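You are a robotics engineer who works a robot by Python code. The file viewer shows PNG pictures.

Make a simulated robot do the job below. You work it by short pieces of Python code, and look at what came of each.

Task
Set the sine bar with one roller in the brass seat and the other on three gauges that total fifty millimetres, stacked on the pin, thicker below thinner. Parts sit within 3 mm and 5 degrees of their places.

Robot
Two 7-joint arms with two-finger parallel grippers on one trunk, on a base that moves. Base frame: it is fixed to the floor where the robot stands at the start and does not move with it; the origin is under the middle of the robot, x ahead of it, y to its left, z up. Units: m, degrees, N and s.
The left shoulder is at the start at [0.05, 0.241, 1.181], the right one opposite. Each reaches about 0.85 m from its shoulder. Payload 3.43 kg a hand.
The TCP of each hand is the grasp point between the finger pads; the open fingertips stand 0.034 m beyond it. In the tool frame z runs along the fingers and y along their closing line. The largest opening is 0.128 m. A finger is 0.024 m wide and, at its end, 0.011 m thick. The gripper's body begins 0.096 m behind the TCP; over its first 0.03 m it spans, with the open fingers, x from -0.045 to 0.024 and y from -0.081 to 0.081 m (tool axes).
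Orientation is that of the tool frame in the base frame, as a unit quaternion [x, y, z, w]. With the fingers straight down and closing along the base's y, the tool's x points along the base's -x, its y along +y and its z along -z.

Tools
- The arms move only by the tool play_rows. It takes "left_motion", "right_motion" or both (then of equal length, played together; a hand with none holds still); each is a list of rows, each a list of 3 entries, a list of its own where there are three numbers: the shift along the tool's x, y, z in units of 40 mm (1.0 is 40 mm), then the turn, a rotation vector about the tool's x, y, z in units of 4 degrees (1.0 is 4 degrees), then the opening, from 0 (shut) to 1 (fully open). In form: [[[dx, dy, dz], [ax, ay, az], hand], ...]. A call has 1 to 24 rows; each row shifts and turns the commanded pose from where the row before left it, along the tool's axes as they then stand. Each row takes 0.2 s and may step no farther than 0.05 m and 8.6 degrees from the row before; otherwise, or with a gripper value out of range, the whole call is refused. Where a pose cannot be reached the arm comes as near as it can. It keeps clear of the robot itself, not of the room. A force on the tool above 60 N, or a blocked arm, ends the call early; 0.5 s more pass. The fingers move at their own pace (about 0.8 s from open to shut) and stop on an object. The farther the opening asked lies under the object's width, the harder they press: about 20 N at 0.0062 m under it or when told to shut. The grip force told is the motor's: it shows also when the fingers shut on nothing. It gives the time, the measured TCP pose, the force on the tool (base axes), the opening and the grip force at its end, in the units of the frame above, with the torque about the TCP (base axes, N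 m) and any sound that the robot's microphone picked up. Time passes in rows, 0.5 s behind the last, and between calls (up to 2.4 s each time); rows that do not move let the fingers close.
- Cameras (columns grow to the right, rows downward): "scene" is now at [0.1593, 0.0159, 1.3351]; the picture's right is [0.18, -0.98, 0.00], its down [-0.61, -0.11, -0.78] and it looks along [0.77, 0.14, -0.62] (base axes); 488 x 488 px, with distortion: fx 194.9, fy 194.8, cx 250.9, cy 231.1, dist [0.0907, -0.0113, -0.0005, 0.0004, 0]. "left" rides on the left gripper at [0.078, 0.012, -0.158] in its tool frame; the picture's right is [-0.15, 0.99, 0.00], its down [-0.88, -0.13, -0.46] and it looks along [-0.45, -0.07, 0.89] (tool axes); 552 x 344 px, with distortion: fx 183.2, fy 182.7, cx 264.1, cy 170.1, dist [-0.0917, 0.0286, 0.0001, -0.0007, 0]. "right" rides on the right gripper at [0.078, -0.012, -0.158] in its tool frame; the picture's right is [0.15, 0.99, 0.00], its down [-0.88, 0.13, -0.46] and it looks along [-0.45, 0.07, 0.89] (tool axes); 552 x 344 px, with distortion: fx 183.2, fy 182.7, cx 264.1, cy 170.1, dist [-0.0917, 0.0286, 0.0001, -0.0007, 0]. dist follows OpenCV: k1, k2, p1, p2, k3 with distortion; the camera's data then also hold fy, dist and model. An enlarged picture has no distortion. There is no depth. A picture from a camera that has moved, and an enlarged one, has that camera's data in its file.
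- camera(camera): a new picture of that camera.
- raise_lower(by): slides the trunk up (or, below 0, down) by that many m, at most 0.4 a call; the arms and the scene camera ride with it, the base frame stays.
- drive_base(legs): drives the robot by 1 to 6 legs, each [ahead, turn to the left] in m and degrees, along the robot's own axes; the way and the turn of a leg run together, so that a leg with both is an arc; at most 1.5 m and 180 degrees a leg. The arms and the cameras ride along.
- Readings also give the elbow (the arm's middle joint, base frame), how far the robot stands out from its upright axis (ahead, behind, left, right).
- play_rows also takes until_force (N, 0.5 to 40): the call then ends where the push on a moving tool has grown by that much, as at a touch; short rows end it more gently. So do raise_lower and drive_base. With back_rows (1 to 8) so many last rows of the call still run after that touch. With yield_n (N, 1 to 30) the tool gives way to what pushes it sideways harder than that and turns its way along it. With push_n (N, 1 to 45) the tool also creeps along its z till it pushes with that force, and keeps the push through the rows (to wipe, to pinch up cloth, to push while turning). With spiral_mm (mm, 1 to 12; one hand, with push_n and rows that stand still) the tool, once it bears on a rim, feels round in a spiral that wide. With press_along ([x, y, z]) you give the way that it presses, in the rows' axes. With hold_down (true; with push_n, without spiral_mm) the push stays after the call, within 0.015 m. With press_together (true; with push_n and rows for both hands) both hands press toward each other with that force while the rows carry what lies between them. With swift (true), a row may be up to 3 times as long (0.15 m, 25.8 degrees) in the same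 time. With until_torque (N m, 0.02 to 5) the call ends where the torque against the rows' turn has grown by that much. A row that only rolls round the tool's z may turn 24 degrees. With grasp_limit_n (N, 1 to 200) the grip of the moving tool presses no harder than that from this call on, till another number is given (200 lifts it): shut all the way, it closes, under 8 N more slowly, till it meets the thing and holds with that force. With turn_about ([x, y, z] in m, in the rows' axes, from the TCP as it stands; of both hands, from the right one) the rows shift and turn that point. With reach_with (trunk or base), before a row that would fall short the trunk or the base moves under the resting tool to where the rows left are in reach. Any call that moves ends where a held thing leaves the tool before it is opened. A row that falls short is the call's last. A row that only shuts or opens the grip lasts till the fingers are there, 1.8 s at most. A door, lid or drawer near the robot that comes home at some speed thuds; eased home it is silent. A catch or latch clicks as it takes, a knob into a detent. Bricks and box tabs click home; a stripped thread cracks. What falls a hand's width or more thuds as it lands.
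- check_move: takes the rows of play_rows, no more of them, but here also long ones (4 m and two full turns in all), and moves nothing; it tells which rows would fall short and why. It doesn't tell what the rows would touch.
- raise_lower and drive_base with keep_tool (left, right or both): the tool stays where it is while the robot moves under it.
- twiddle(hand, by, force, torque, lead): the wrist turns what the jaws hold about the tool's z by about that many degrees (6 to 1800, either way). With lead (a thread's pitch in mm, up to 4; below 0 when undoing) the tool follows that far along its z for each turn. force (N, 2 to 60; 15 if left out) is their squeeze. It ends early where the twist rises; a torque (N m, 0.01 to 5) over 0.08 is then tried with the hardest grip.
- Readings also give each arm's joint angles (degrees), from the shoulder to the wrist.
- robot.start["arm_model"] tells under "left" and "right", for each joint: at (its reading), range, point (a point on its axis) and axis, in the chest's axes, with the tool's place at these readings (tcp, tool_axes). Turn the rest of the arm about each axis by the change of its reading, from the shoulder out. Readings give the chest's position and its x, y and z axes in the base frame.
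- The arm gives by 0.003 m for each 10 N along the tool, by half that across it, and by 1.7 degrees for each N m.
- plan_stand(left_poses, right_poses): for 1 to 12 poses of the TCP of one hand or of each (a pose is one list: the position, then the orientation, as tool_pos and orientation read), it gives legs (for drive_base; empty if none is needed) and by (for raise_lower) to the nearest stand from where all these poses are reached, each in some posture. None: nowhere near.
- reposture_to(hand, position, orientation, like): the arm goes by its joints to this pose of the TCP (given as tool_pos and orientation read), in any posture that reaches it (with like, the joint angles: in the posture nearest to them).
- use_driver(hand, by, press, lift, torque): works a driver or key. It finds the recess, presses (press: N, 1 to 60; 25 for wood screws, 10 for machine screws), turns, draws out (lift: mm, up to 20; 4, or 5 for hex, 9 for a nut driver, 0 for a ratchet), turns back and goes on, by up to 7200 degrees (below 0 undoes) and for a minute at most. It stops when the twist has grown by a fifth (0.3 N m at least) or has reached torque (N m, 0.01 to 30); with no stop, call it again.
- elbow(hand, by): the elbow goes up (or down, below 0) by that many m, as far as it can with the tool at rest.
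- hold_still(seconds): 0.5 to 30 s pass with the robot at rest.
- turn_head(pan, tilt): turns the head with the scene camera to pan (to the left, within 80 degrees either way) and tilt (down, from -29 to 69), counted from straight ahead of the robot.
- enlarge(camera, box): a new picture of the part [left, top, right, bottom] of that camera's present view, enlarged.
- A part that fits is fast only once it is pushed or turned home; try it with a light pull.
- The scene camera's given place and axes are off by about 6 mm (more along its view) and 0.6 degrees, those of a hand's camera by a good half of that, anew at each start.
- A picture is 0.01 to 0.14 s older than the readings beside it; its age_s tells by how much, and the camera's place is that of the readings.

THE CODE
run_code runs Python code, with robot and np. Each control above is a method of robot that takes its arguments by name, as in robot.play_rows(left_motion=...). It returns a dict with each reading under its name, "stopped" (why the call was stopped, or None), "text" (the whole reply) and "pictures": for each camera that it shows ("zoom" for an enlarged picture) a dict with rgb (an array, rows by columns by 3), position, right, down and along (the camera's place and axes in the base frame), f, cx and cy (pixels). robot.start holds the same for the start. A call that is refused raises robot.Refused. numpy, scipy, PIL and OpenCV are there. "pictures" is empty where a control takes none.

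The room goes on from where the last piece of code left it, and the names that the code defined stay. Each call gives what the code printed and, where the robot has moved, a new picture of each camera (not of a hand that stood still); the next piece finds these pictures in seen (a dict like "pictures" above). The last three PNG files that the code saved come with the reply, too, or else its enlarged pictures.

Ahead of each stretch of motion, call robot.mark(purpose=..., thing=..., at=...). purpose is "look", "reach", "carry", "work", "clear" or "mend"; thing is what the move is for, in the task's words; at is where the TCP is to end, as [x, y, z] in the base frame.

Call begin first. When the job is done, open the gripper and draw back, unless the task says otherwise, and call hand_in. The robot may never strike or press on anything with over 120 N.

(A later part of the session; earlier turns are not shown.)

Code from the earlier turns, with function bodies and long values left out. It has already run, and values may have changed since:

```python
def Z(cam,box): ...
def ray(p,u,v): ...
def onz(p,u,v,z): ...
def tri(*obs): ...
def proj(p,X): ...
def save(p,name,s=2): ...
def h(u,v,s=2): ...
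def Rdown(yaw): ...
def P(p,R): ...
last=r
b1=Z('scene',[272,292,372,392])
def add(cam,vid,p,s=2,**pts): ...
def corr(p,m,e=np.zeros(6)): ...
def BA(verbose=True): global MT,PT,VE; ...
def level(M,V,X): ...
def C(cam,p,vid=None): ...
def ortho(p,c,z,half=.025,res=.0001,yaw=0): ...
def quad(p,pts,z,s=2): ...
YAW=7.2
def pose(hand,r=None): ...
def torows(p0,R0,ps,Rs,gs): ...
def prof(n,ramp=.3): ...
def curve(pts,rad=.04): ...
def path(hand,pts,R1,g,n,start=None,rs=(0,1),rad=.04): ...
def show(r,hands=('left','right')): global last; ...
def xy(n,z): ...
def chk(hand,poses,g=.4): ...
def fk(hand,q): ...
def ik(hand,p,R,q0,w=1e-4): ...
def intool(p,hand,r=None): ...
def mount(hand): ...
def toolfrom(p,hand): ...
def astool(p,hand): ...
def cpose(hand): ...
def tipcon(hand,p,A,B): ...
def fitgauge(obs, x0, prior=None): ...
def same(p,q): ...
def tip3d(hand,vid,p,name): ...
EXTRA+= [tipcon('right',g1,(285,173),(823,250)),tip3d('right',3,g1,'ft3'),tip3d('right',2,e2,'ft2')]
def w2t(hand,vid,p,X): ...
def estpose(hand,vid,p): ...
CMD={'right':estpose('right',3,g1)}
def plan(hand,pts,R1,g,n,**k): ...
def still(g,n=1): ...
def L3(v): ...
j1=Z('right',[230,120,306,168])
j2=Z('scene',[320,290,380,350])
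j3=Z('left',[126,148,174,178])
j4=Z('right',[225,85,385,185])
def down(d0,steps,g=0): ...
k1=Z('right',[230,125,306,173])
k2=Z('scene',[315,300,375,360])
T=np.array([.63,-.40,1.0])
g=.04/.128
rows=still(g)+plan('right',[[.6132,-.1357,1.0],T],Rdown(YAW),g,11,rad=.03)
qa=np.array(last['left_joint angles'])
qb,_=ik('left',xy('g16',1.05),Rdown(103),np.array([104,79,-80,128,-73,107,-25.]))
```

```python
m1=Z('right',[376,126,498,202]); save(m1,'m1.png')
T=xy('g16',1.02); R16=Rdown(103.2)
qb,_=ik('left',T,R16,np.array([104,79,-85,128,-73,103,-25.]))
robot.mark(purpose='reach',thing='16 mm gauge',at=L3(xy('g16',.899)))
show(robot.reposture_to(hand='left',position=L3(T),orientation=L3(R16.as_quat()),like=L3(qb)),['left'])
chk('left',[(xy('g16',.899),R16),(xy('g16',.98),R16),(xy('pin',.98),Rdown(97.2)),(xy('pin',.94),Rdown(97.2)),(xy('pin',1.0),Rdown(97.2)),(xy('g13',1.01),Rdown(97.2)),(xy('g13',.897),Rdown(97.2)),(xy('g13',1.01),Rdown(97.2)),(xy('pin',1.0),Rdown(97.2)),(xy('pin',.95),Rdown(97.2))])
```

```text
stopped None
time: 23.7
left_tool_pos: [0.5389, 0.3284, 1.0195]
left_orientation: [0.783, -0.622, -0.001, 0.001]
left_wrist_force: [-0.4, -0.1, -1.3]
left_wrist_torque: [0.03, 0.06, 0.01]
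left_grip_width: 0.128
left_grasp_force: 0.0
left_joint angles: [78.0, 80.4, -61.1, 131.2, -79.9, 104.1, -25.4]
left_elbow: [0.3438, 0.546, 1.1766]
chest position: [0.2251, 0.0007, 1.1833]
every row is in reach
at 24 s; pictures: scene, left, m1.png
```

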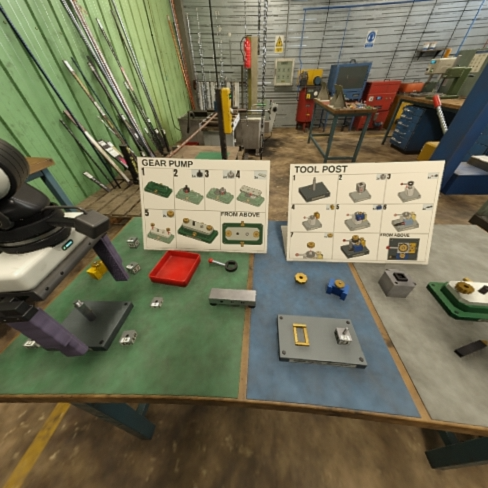

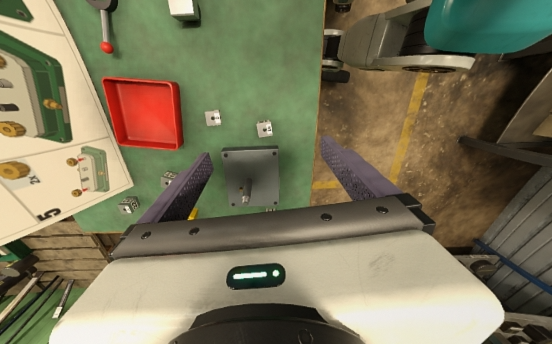

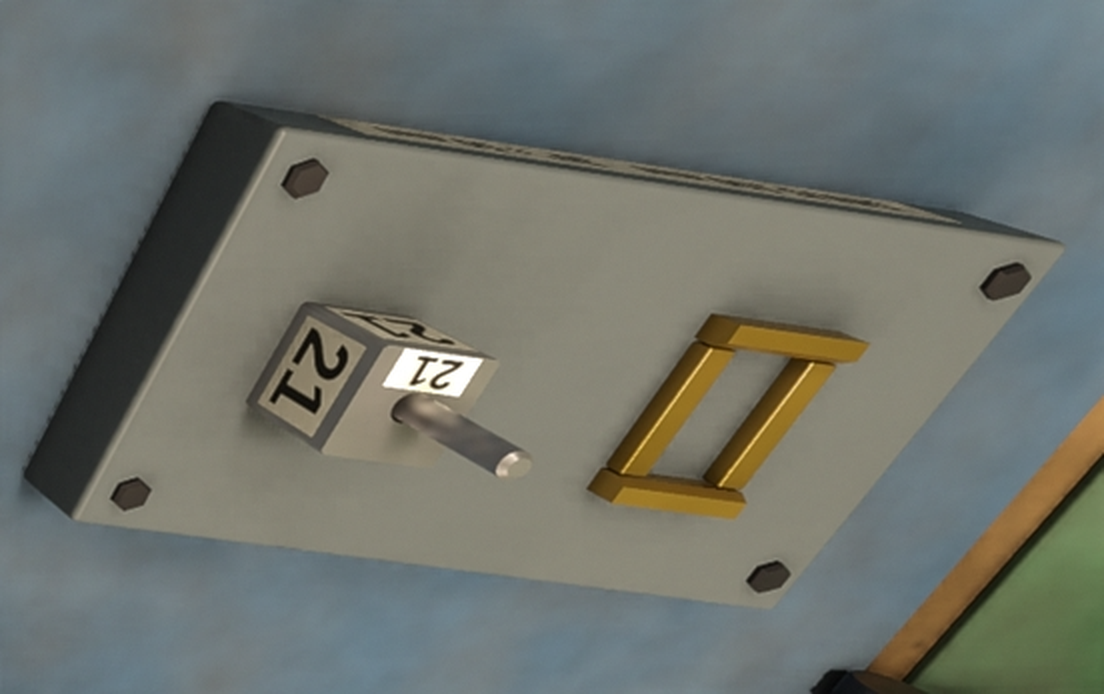

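```python
add('right',5,m1,b1=(770,577),b2=(1009,282),b3=(308,179),b4=(132,494),pin=(518,465))
n1=Z('left',[195,100,335,188]); n2=Z('scene',[56,290,146,380]); save(n1,'n1.png'); save(n2,'n2.png')
n3=Z('scene',[272,292,372,392]); save(n3,'n3.png')
print(n2['position'],b1['position'])
```

```text
[0.3845 0.016  1.3378] [0.3843 0.0159 1.3351]
at 24 s; pictures: n1.png, n2.png, n3.png
```

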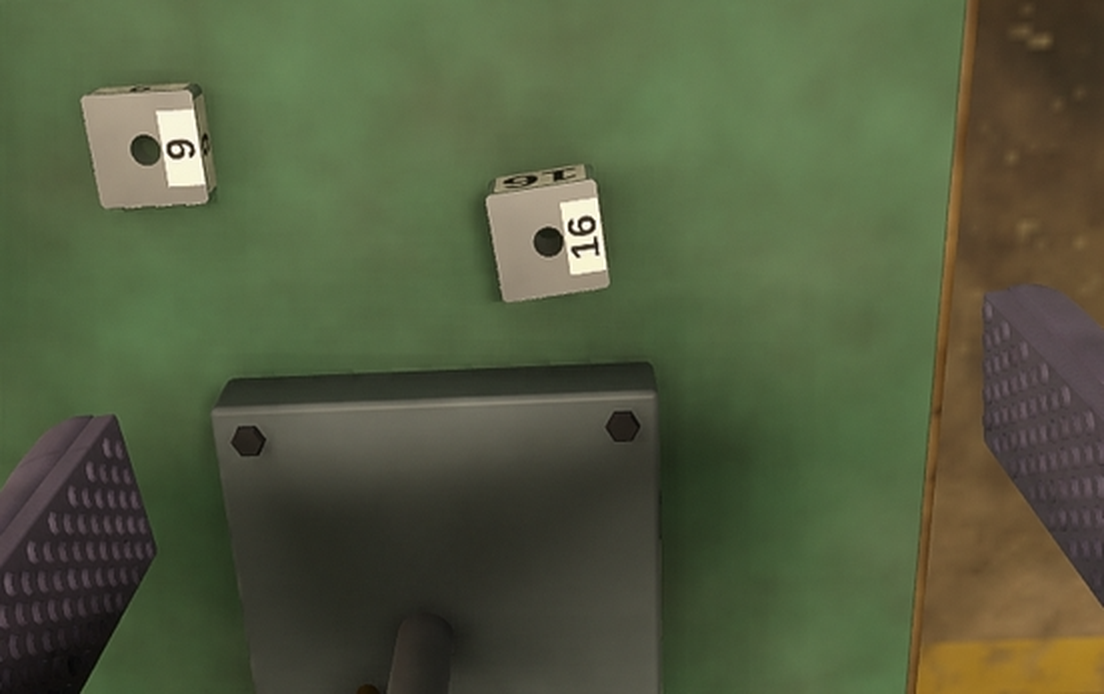

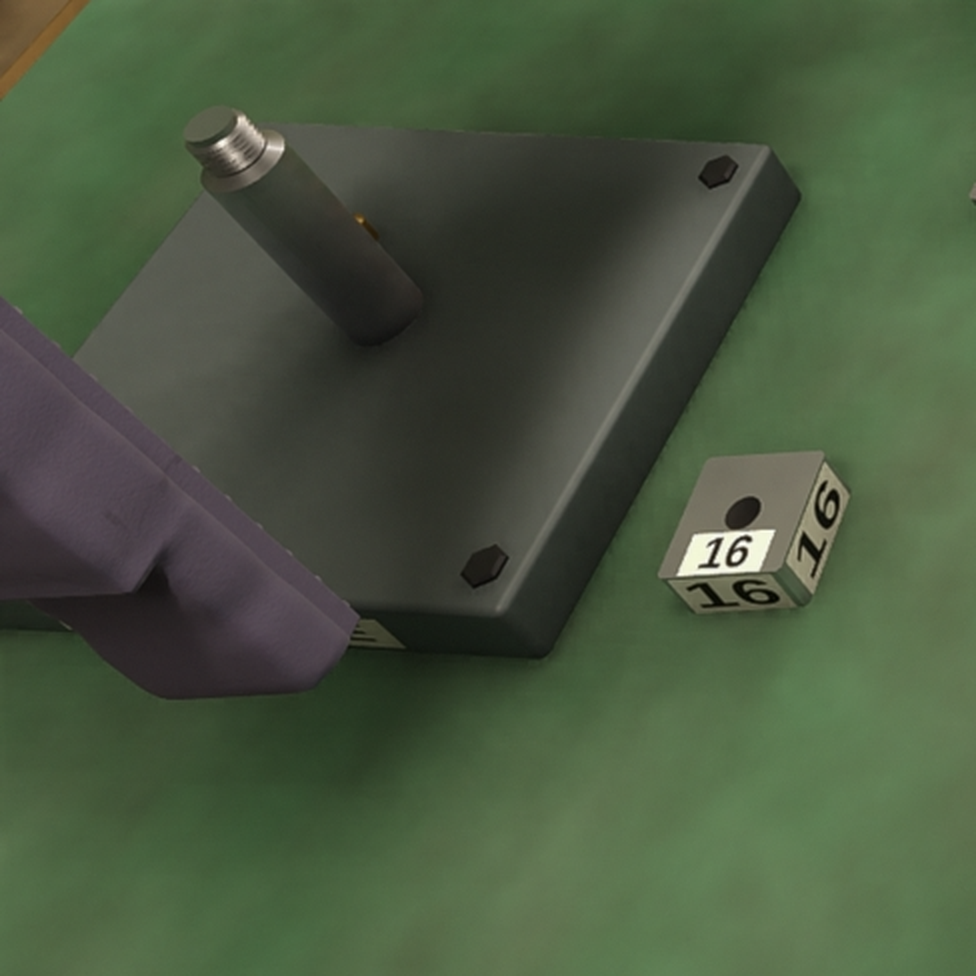

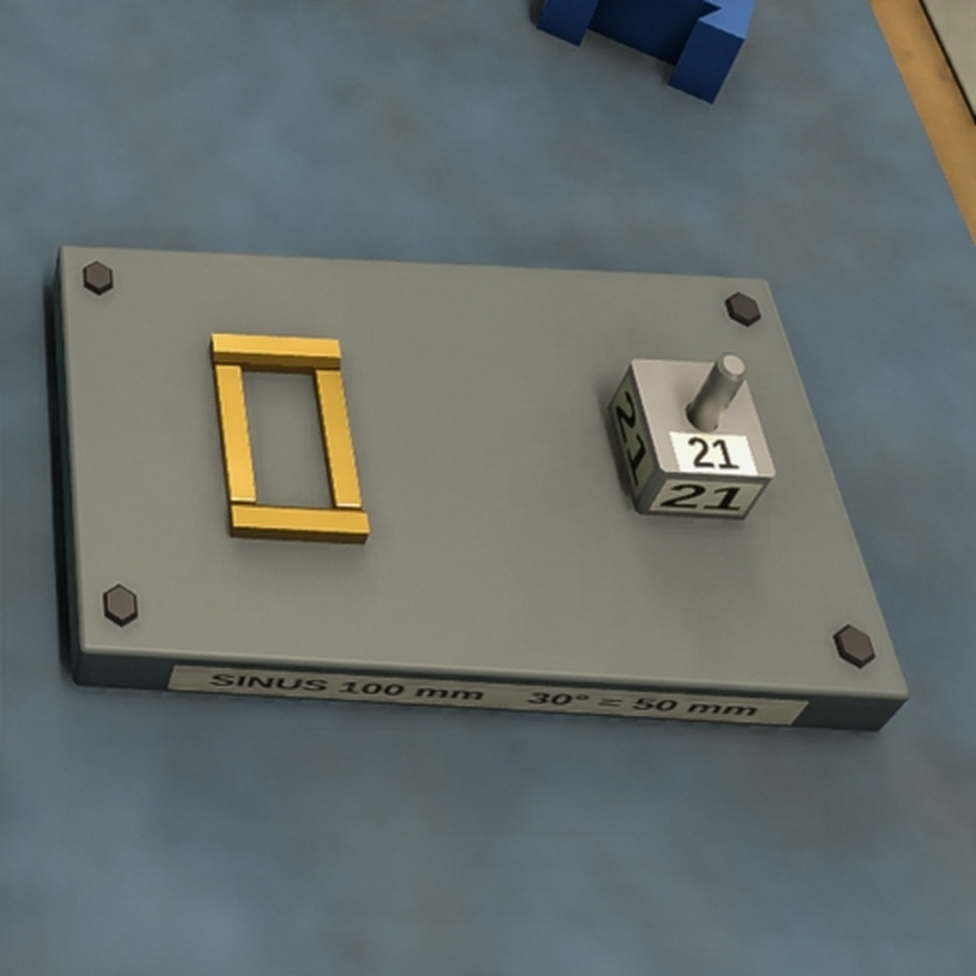

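```python
add('left',2,n1,g16=(548,241),g9=(145,150),t1=(623,426),t2=(248,441))
add('scene',2,n2,g16=(742,512),t1=(483,564),t2=(717,170),tp=(210,125))
add('scene',2,n3,b1=(98,277),b2=(120,604),b3=(854,645),b4=(743,308),pin=(731,365))
EXTRA.append(tipcon('left',n1,(114,416),(984,295)))
BA(False); print(MT['left'][:3]*1000,np.degrees(MT['left'][3:]),PT['g16'],PT['g13'],PT['pin'])
CMD['left']=estpose('left',2,n1); print(CMD['left'][0],(CMD['left'][1]*Rdown(0).inv()).as_euler('ZYX',degrees=True))
quad(C('left',n1,2),[(485,195),(598,178),(610,288),(501,304)],PT['g16'][2])
robot.mark(purpose='reach',thing='16 mm gauge',at=L3(xy('g16',.899)))
rows=plan('left',[xy('g16',.925)],R16,.04/.128,5)
show(robot.play_rows(left_motion=rows),['left'])
o1=Z('left',[195,115,311,187]); o2=Z('scene',[80,295,160,375]); save(o1,'o1.png'); save(o2,'o2.png')
```

```text
rms 0.4872090356812216 worst [('left', 1, 's3', array([-0.4, -2. ])), ('right', 1, 'pin', array([ 1.6, -0.7])), ('left', 1, 's1', array([0.1, 1.5]))]
[-0.9543  1.0469 -4.9624] [-0.0242 -0.104  -0.0778] [0.5406 0.3281 0.8775] [0.5103 0.5186 0.8744] [ 0.6134 -0.1356  0.9259]
[0.5406 0.3292 1.0199] [103.1942   0.1746   0.2264]
  len 24.6 ang 13.2  len 24.4 ang 12.0  len 24.6 ang 13.3  len 24.4 ang 12.1  c [0.5405 0.3284 0.8775]
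left len 0.095 max step 26.3 mm 0.1 deg
stopped None
time: 25.2
left_tool_pos: [0.5399, 0.3277, 0.9241]
left_orientation: [0.783, -0.622, 0.0, -0.001]
left_wrist_force: [-0.4, 0.8, 0.1]
left_wrist_torque: [0.01, 0.02, -0.02]
left_grip_width: 0.0403
left_grasp_force: 0.1
left_joint angles: [65.6, 82.2, -69.5, 133.2, -95.1, 89.5, -26.5]
left_elbow: [0.3337, 0.547, 1.1672]
left joints allow a turn about the tool's z of: [140.0, -190.0]
chest position: [0.225, 0.0006, 1.1833]
at 25 s; pictures: scene, left, o1.png, o2.png
```

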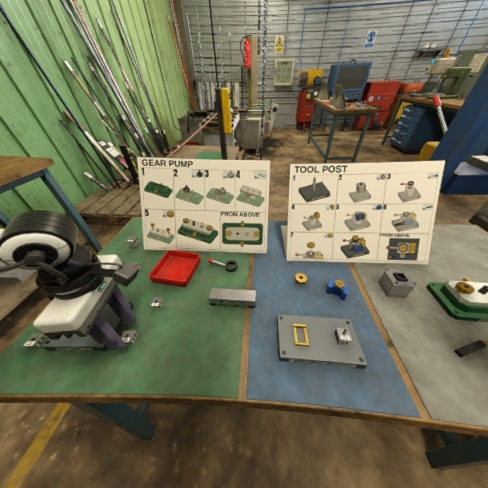

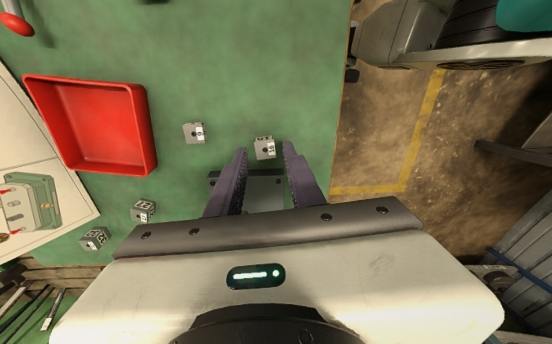

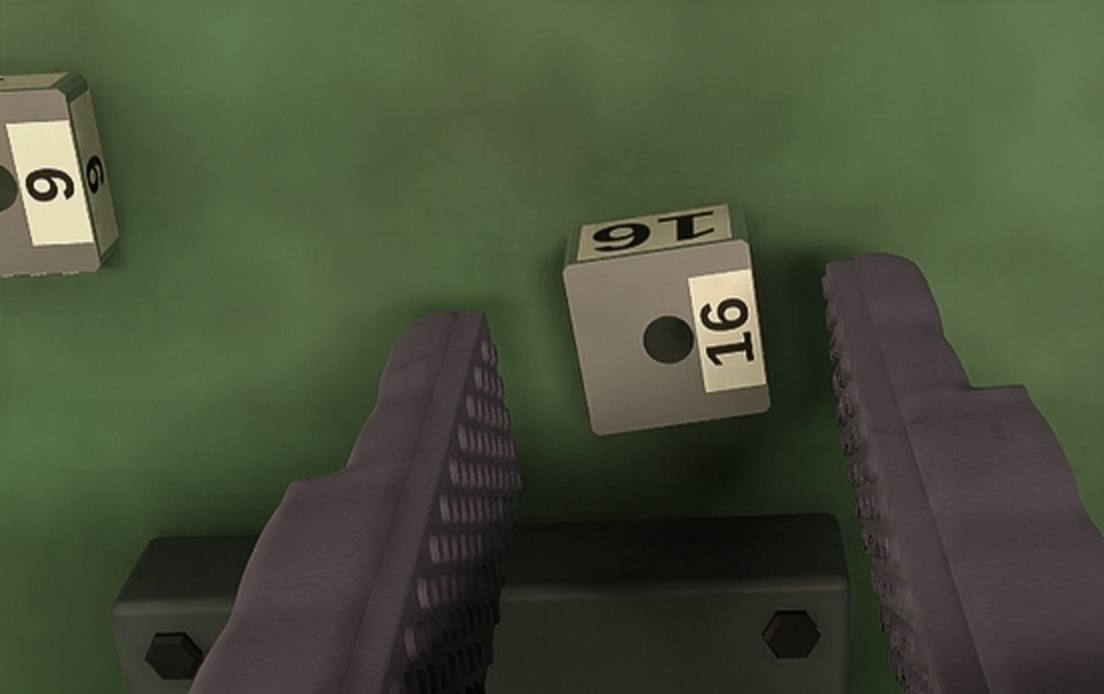

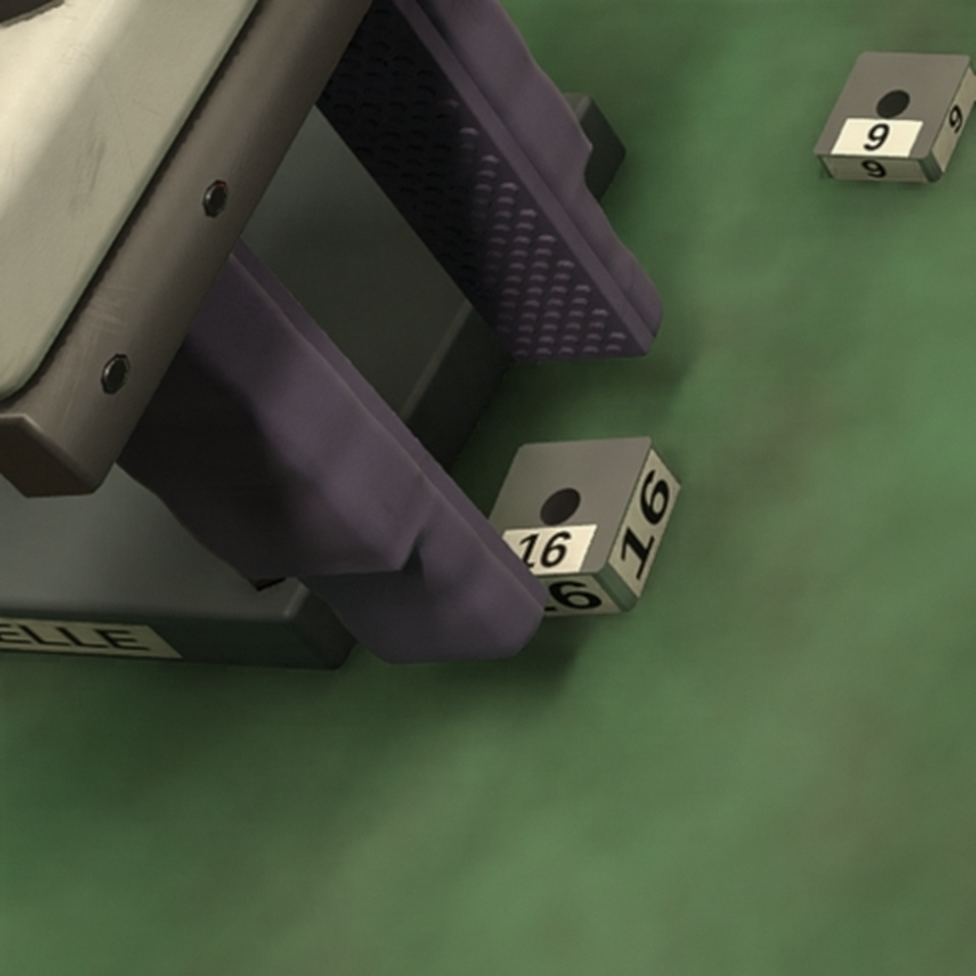

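```python
same(o2,n2)
add('left',3,o1,g16=(668,339),t1=(792,635),t2=(173,657),ft4=(484,312)); add('scene',2,o2,g16=(560,506),g9=(893,103),ft4=(647,355))
EXTRA+=[tipcon('left',o1,(484,312),(827,263)),tip3d('left',3,o1,'ft4')]
BA(False); print(MT['left'][:3]*1000,np.degrees(MT['left'][3:]),PT['g16'],PT['g13'],PT['pin'])
v=w2t('left',3,o1,PT['g16']); print(v*1000,w2t('left',3,o1,PT['ft4'])*1000,estpose('left',3,o1)[0])
```

```text
cam shift [ 0.  -0.1  0. ]
rms 0.48306305244146863 worst [('left', 1, 's3', array([-0.4, -2. ])), ('right', 1, 'pin', array([ 1.6, -0.7])), ('left', 1, 's1', array([0.1, 1.6]))]
[-1.1375  1.1913 -5.6377] [-0.0304 -0.0913 -0.0621] [0.5404 0.328  0.878 ] [0.5101 0.5185 0.875 ] [ 0.6132 -0.1357  0.9264]
[ 0.3258  0.1424 46.7293] [ 11.8281 -20.9487  34.4074] [0.5403 0.3283 0.9247]
at 25 s; pictures: none, as the robot has not moved
```

```python
CMD['left']=(estpose('left',3,o1)[0],R16)
p,R=CMD['left']; T=p+R.apply([v[0],v[1],.0252])
robot.mark(purpose='reach',thing='16 mm gauge',at=L3(T))
show(robot.play_rows(left_motion=plan('left',[T],R,.04/.128,3)+still(0)),['left'])
if last['stopped'] is None and .022<last['left_grip_width']<.0255:
    robot.mark(purpose='carry',thing='16 mm gauge',at=L3(xy('pin',.94)))
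    RP=Rdown(90+YAW)
    show(robot.play_rows(left_motion=plan('left',[[T[0],T[1],.985],xy('pin',.985),xy('pin',.969)],RP,0,18,rs=(.1,.9))),['left'])
    p1=Z('left',[226,120,302,168]); p2=Z('scene',[300,290,380,370]); p3=Z('right',[376,126,498,202]); p4=Z('left',[205,95,325,170])
    save(p4,'p4.png');save(p2,'p2.png');save(p3,'p3.png')
```

```text
left len 0.025 max step 11.6 mm 0.0 deg
stopped None
time: 26.9
left_tool_pos: [0.5417, 0.3275, 0.8984]
left_orientation: [0.783, -0.622, 0.0, -0.001]
left_wrist_force: [0.5, 0.2, 1.0]
left_wrist_torque: [0.01, 0.02, 0.02]
left_grip_width: 0.0235
left_grasp_force: 19.9
left_joint angles: [62.2, 81.8, -71.7, 132.5, -99.2, 85.9, -26.5]
left_elbow: [0.334, 0.5454, 1.1597]
left joints allow a turn about the tool's z of: [140.0, -190.0]
chest position: [0.225, 0.0006, 1.1833]
left len 0.550 max step 42.3 mm 0.6 deg
stopped None
time: 30.9
left_tool_pos: [0.6119, -0.1378, 0.9685]
left_orientation: [0.751, -0.66, 0.001, -0.003]
left_wrist_force: [-0.2, 0.0, -0.9]
left_wrist_torque: [-0.02, 0.01, 0.04]
left_grip_width: 0.0235
left_grasp_force: 20.0
left_joint angles: [88.3, -11.6, -84.3, 75.3, -93.4, 95.5, 4.1]
left_elbow: [0.5743, 0.1605, 1.1776]
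left joints allow a turn about the tool's z of: [170.0, -170.0]
chest position: [0.225, 0.0006, 1.1832]
at 31 s; pictures: scene, left, p4.png, p2.png, p3.png
```

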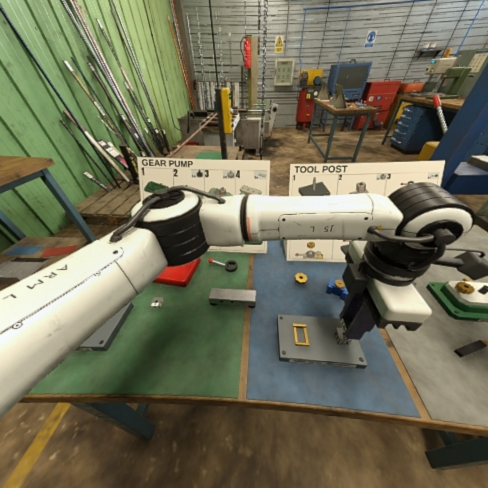

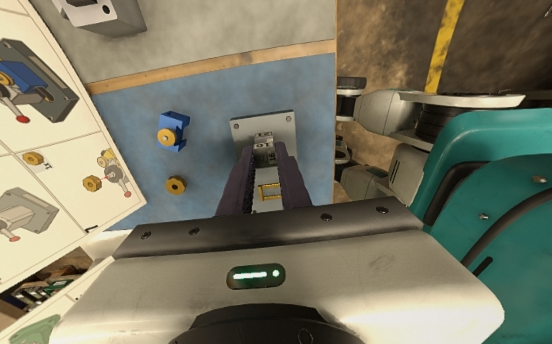

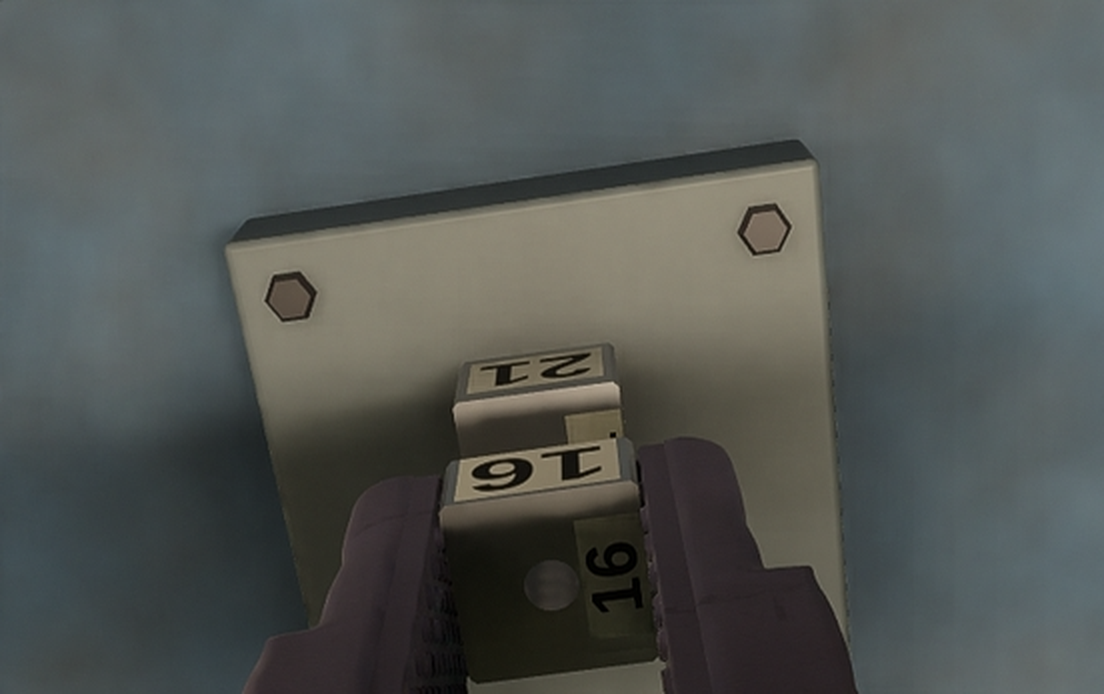

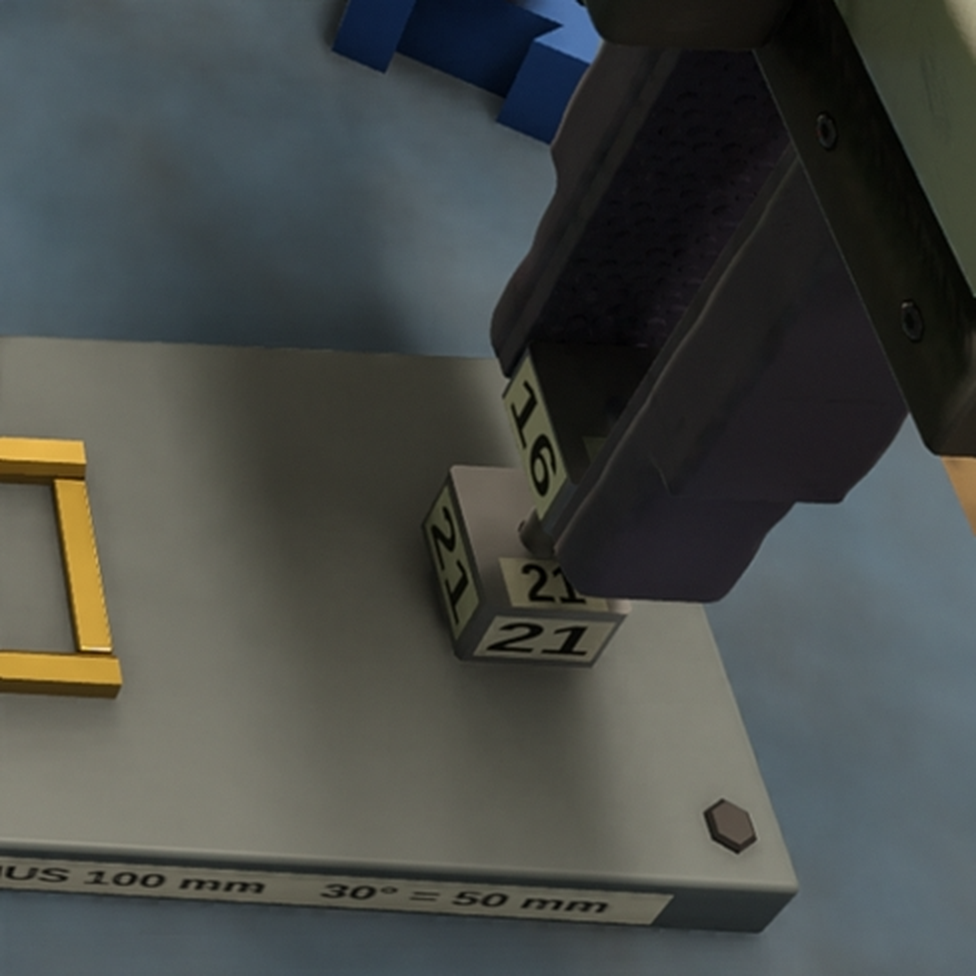

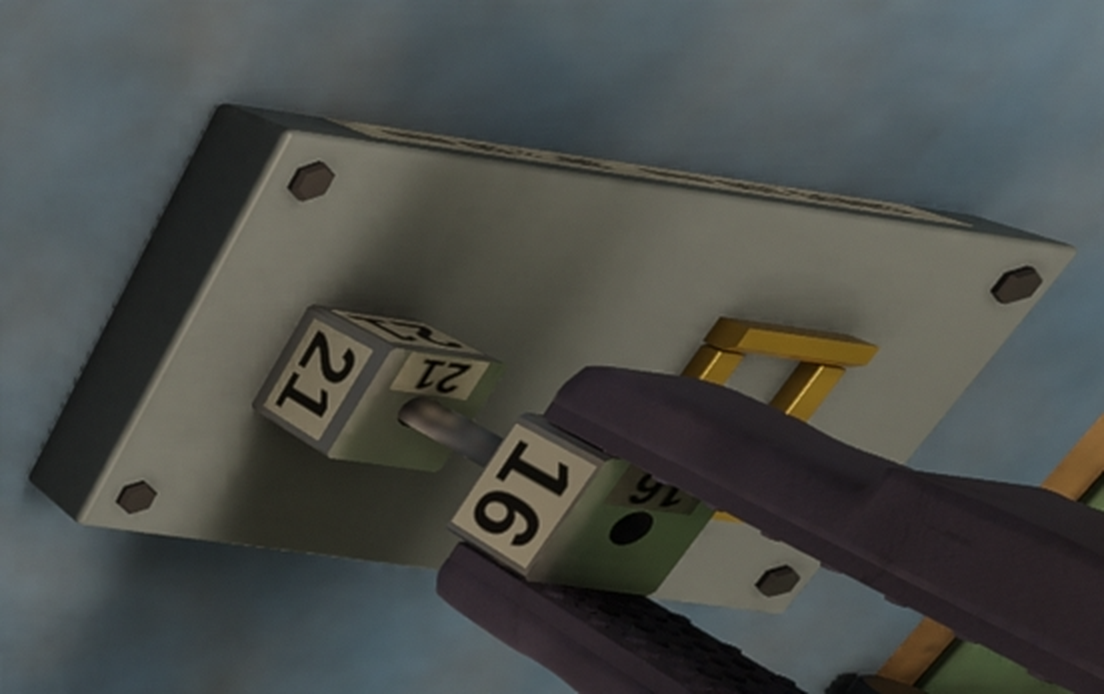

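```python
same(p2,n2)
add('left',4,p4,b3=(764,230),b4=(291,297),H2=(551,585),A2=(458,461),B2=(615,439),C2=(621,479),D2=(454,502))
add('right',6,p3,b1=(779,580),b2=(1019,285),b3=(314,182),b4=(138,497),H2=(631,528),A2=(451,523),B2=(516,423),C2=(597,464),D2=(526,569))
add('scene',2,p2,b3=(731,825),E2=(527,355),F2=(568,480))
ax=np.array([-np.sin(np.radians(YAW)),np.cos(np.radians(YAW)),0]); fw=np.array([ax[1],-ax[0],0])
EXTRA.append(lambda M,V,X:list((X['E2']-X['D2']-.0242*ax)/.0003)+list((X['F2']-X['C2']-.0242*ax)/.0003))
BA(False)
for n in('H2','A2','B2','C2','D2','pin','pb'): print(n,PT[n],w2t('left',4,p4,PT[n])*1000)
pe,Re=estpose('left',4,p4); print(pe,(Re*Rdown(0).inv()).as_euler('ZYX',degrees=True))
```

```text
cam shift [ 0.  -0.1  0. ]
rms 0.4725063417821048 worst [('left', 1, 's3', array([-0.4, -2. ])), ('right', 1, 'pin', array([ 1.6, -0.7])), ('left', 1, 's1', array([0.1, 1.5]))]
H2 [ 0.613  -0.1367  0.9475] [ 0.3754 -0.0089 21.763 ]
A2 [ 0.6248 -0.1474  0.9321] [ 12.5446 -10.2541  37.2238]
B2 [ 0.6047 -0.1499  0.9318] [12.4471  9.9931 37.4395]
C2 [ 0.6044 -0.15    0.9468] [12.4965 10.2364 22.4608]
D2 [ 0.6245 -0.1475  0.9472] [ 12.579  -10.0092  22.1797]
pin [ 0.6136 -0.1354  0.9264] [-0.7687 -0.6206 42.9002]
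pb [ 0.6135 -0.1353  0.8821] [-0.837  -0.3502 87.2169]
[ 0.6128 -0.1364  0.9693] [97.5044 -0.0536 -0.3018]
at 31 s; pictures: none, as the robot has not moved
```

```python
robot.mark(purpose='carry',thing='16 mm gauge',at=[.6135,-.1354,.940])
show(robot.play_rows(left_motion=down((-1.15,-.55),[1.5,1.5,1.2,1.2,1.5,2,3,4,4,3,2,1.5,1,1,1,1,1]),until_force=5),['left'])
k1=Z('left',[226,125,302,173]); k2=Z('right',[396,146,466,190]); save(k1,'k1.png'); save(k2,'k2.png')
```

```text
stopped stopped in row 17 (left hand): the force on the tool changed by as much as was asked; the commanded pose now lies on the row's line, as far along as the tool got
time: 34.8
left_tool_pos: [0.6142, -0.1351, 0.9413]
left_orientation: [0.751, -0.66, 0.002, -0.002]
left_wrist_force: [0.8, -3.3, 0.6]
left_wrist_torque: [-0.05, 0.01, 0.03]
left_grip_width: 0.0235
left_grasp_force: 19.9
left_joint angles: [85.8, -11.0, -86.8, 75.9, -95.3, 92.9, 4.1]
left_elbow: [0.5754, 0.1639, 1.1643]
left joints allow a turn about the tool's z of: [170.0, -170.0]
chest position: [0.225, 0.0003, 1.1832]
stopped in row 17 (left hand): the force on the tool changed by as much as was asked; the commanded pose now lies on the row's line, as far along as the tool got
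at 35 s; pictures: scene, left, k1.png, k2.png
```

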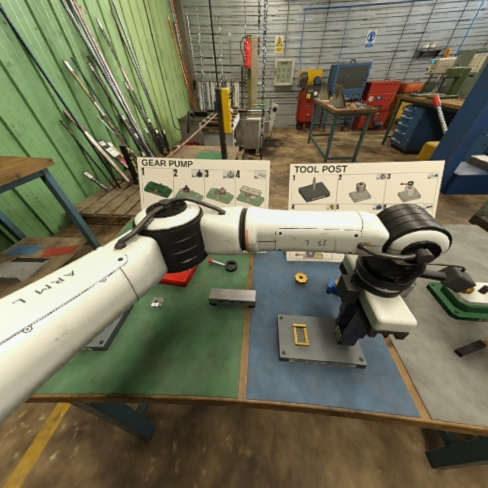

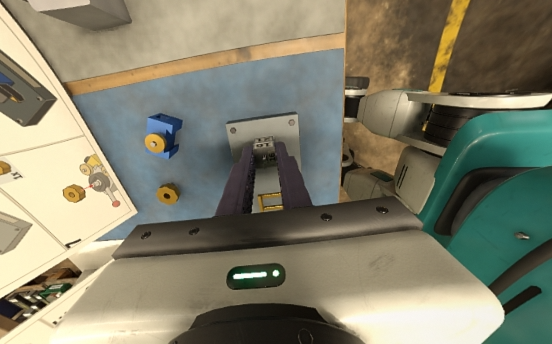

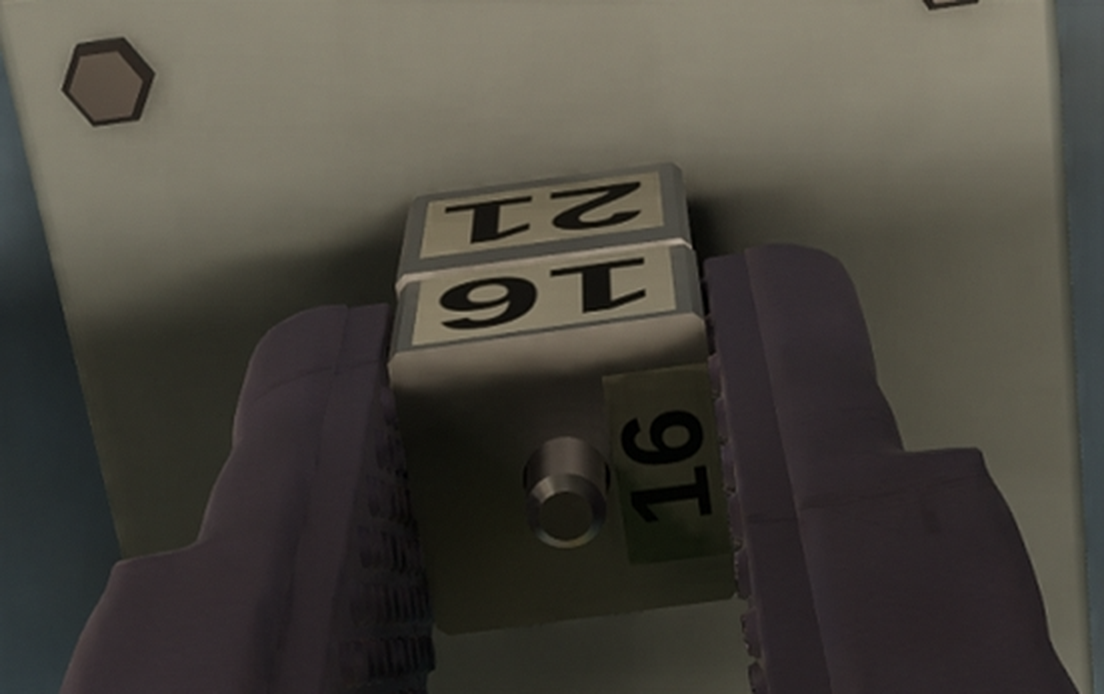

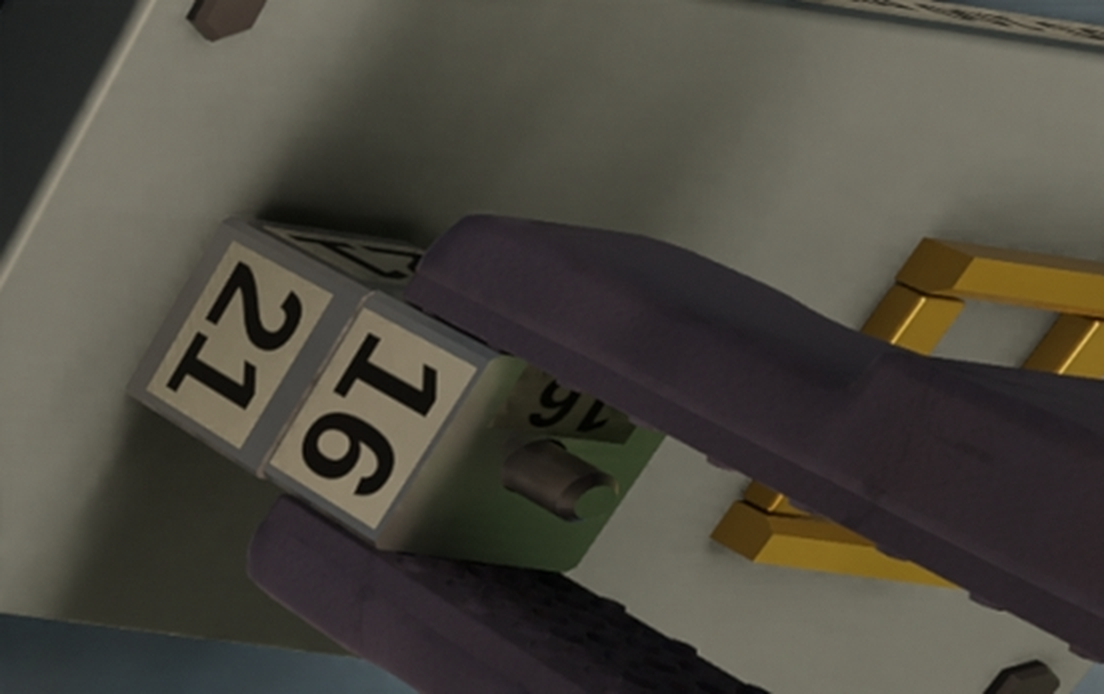

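```python
CMD['left']=(np.array([.6135,-.1348,.9403]),RP)
g=.04/.128
R13=Rdown(97.0)
rows=still(g)+plan('left',[[.6135,-.1348,1.02],xy('g13',1.02),xy('g13',.925)],R13,g,23,rad=.04)
print(robot.check_move(left_motion=rows)['text'] if max(np.linalg.norm(r[0]) for r in rows)<1.25 else 'too long')
```

```text
left len 0.806 max step 48.5 mm 0.0 deg
every row is in reach
at 35 s; pictures: scene
```

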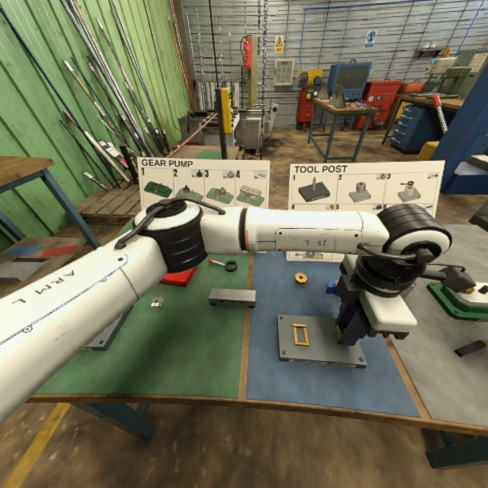

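```python
robot.mark(purpose='clear',thing='16 mm gauge',at=[.6135,-.1348,.9403])
r=robot.play_rows(left_motion=rows[:1]); print(r['stopped'],r['left_grip_width'])
robot.mark(purpose='reach',thing='13 mm gauge',at=L3(xy('g13',.898)))
show(robot.play_rows(left_motion=rows[1:]),['left'])
q1=Z('left',[180,90,330,184]); q2=Z('scene',[5,290,95,380]); save(q1,'q1.png'); save(q2,'q2.png')
q3=Z('scene',[272,292,372,392]); save(q3,'q3.png')
```

```text
None 0.0396
stopped None
time: 40.5
left_tool_pos: [0.5105, 0.5201, 0.9266]
left_orientation: [0.747, -0.664, 0.0, -0.002]
left_wrist_force: [0.3, -0.2, 0.6]
left_wrist_torque: [-0.01, -0.01, 0.0]
left_grip_width: 0.0396
left_grasp_force: 0.0
left_joint angles: [77.4, 105.7, -84.2, 114.6, -89.8, 82.8, -73.9]
left_elbow: [0.2153, 0.5458, 1.2017]
left joints allow a turn about the tool's z of: [90.0, -240.0]
chest position: [0.2256, 0.0004, 1.1822]
at 41 s; pictures: scene, left, q1.png, q2.png, q3.png
```

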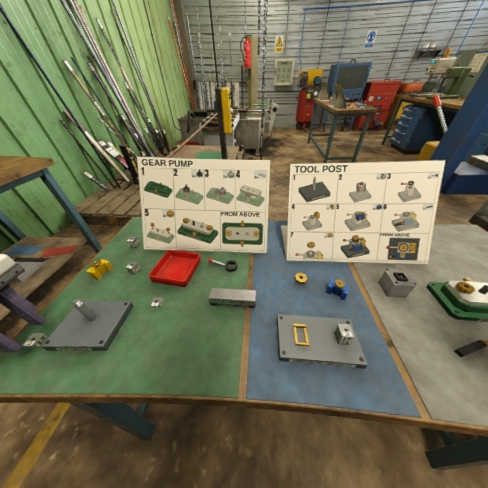

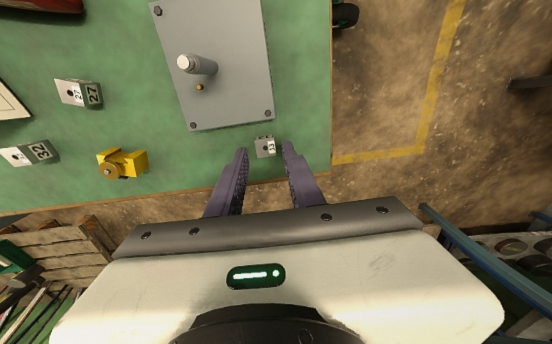

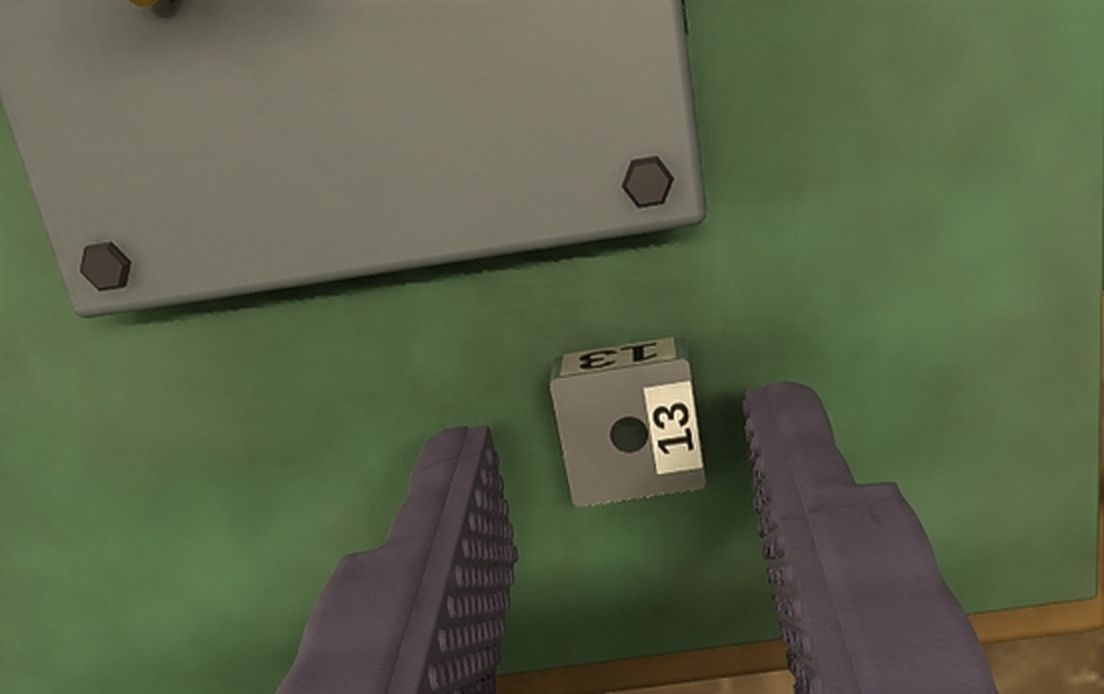

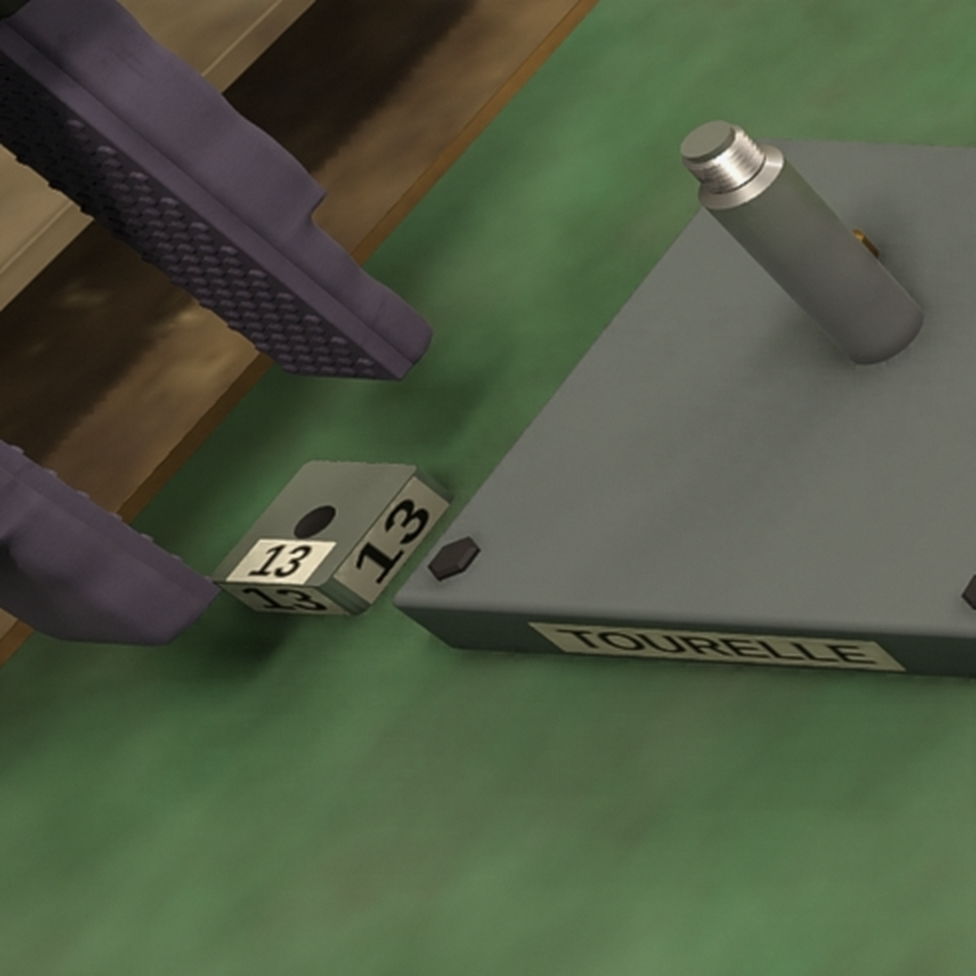

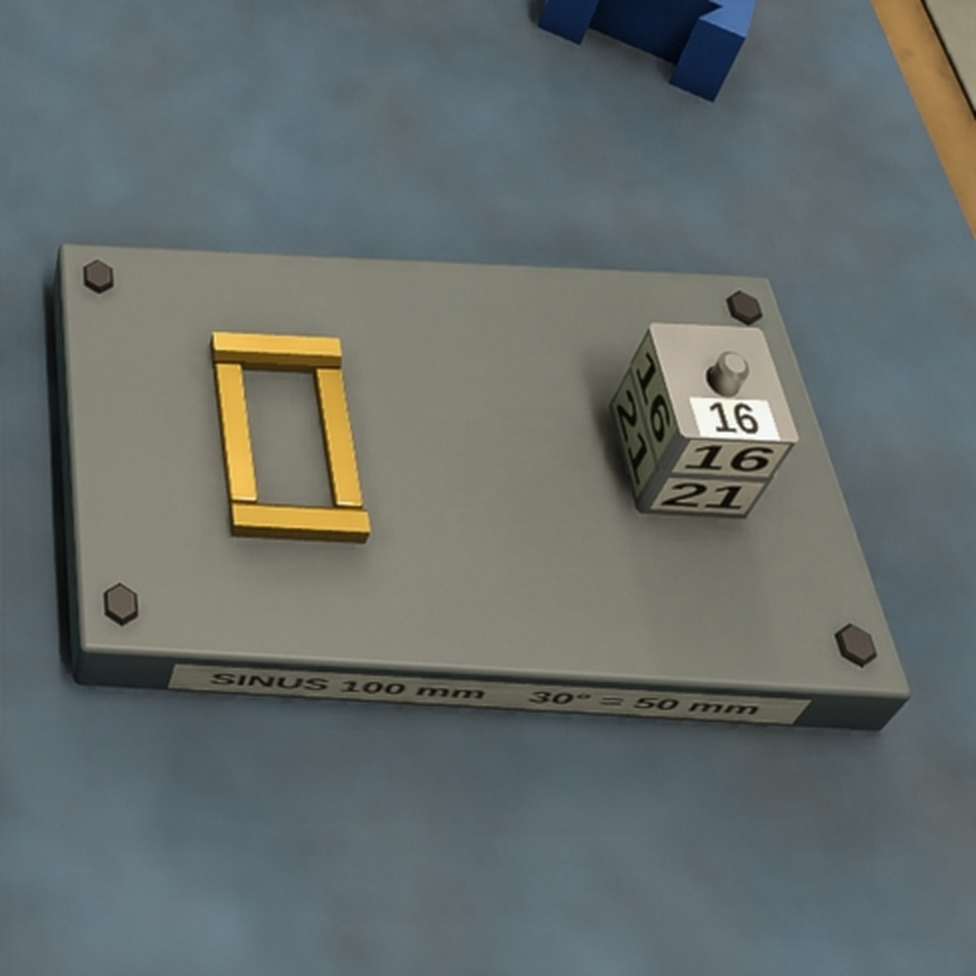

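```python
add('left',5,q1,g13=(628,434),t3=(647,181),t4=(103,266),ft5=(488,427))
add('scene',3,q2,g13=(314,522),t3=(453,557),tp=(708,141),ft5=(402,380))
add('scene',3,q3,b1=(98,276),b2=(121,603),b3=(856,644),b4=(744,306),pin=(733,363))
EXTRA+=[tip3d('left',5,q1,'ft5')]
BA(False); print(MT['left'][:3]*1000,np.degrees(MT['left'][3:]),PT['g13'],PT['pin'])
v=w2t('left',5,q1,PT['g13']); pe,Re=estpose('left',5,q1); print(v*1000,w2t('left',5,q1,PT['ft5'])*1000,pe,(Re*Rdown(0).inv()).as_euler('ZYX',degrees=True))
quad(C('left',q1,5),[(549,379),(689,359),(706,489),(572,507)],PT['g13'][2])
```

```text
rms 0.47452474253126975 worst [('left', 1, 's3', array([-0.4, -2. ])), ('right', 1, 'pin', array([ 1.6, -0.6])), ('left', 1, 's1', array([0.1, 1.6]))]
[-1.0844  1.0036 -5.7113] [-0.0732 -0.0914 -0.083 ] [0.5102 0.5181 0.8753] [ 0.6135 -0.1355  0.9266]
[ 1.0526  0.6145 51.1324] [ 11.7685 -20.8261  34.3725] [0.5106 0.519  0.9264] [96.9978 -0.2201 -0.0965]
  len 24.1 ang 7.0  len 24.1 ang 7.2  len 24.1 ang 7.0  len 24.1 ang 7.0  c [0.5102 0.5182 0.8753]
at 41 s; pictures: none, as the robot has not moved
```

```python
CMD['left']=(pe,R13)
p,R=CMD['left']; T=p+R.apply([v[0],v[1],.0274])
robot.mark(purpose='reach',thing='13 mm gauge',at=L3(T))
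show(robot.play_rows(left_motion=plan('left',[T],R,.04/.128,3)+still(0)),['left'])
if last['stopped'] is None and .022<last['left_grip_width']<.0255:
    robot.mark(purpose='carry',thing='13 mm gauge',at=L3(xy('pin',.955)))
    show(robot.play_rows(left_motion=plan('left',[[T[0],T[1],1.02],xy('pin',1.02),xy('pin',.969)],RP,0,23,rs=(.1,.9))),['left'])
    u2=Z('scene',[300,290,380,370]); u3=Z('right',[376,126,498,202]); u4=Z('left',[205,95,325,170])
    save(u4,'p4.png');save(u2,'p2.png');save(u3,'p3.png')
```

```text
left len 0.027 max step 12.7 mm 0.0 deg
stopped None
time: 42.2
left_tool_pos: [0.5111, 0.5173, 0.8997]
left_orientation: [0.748, -0.664, -0.001, -0.002]
left_wrist_force: [-0.4, 0.6, 0.6]
left_wrist_torque: [0.02, -0.02, 0.0]
left_grip_width: 0.0234
left_grasp_force: 19.9
left_joint angles: [75.0, 104.9, -87.2, 114.2, -91.6, 77.7, -73.4]
left_elbow: [0.2176, 0.5495, 1.1969]
left joints allow a turn about the tool's z of: [100.0, -240.0]
chest position: [0.2255, 0.0004, 1.1822]
left len 0.806 max step 48.6 mm 0.0 deg
stopped None
time: 47.2
left_tool_pos: [0.6137, -0.1376, 0.968]
left_orientation: [0.748, -0.664, 0.0, -0.002]
left_wrist_force: [-0.6, 0.2, -0.3]
left_wrist_torque: [0.0, -0.01, 0.0]
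left_grip_width: 0.0234
left_grasp_force: 19.9
left_joint angles: [91.7, -11.3, -88.0, 75.2, -88.9, 92.2, 3.5]
left_elbow: [0.5741, 0.1627, 1.1914]
left joints allow a turn about the tool's z of: [170.0, -170.0]
chest position: [0.2256, 0.0004, 1.1827]
at 47 s; pictures: scene, left, p4.png, p2.png, p3.png
```

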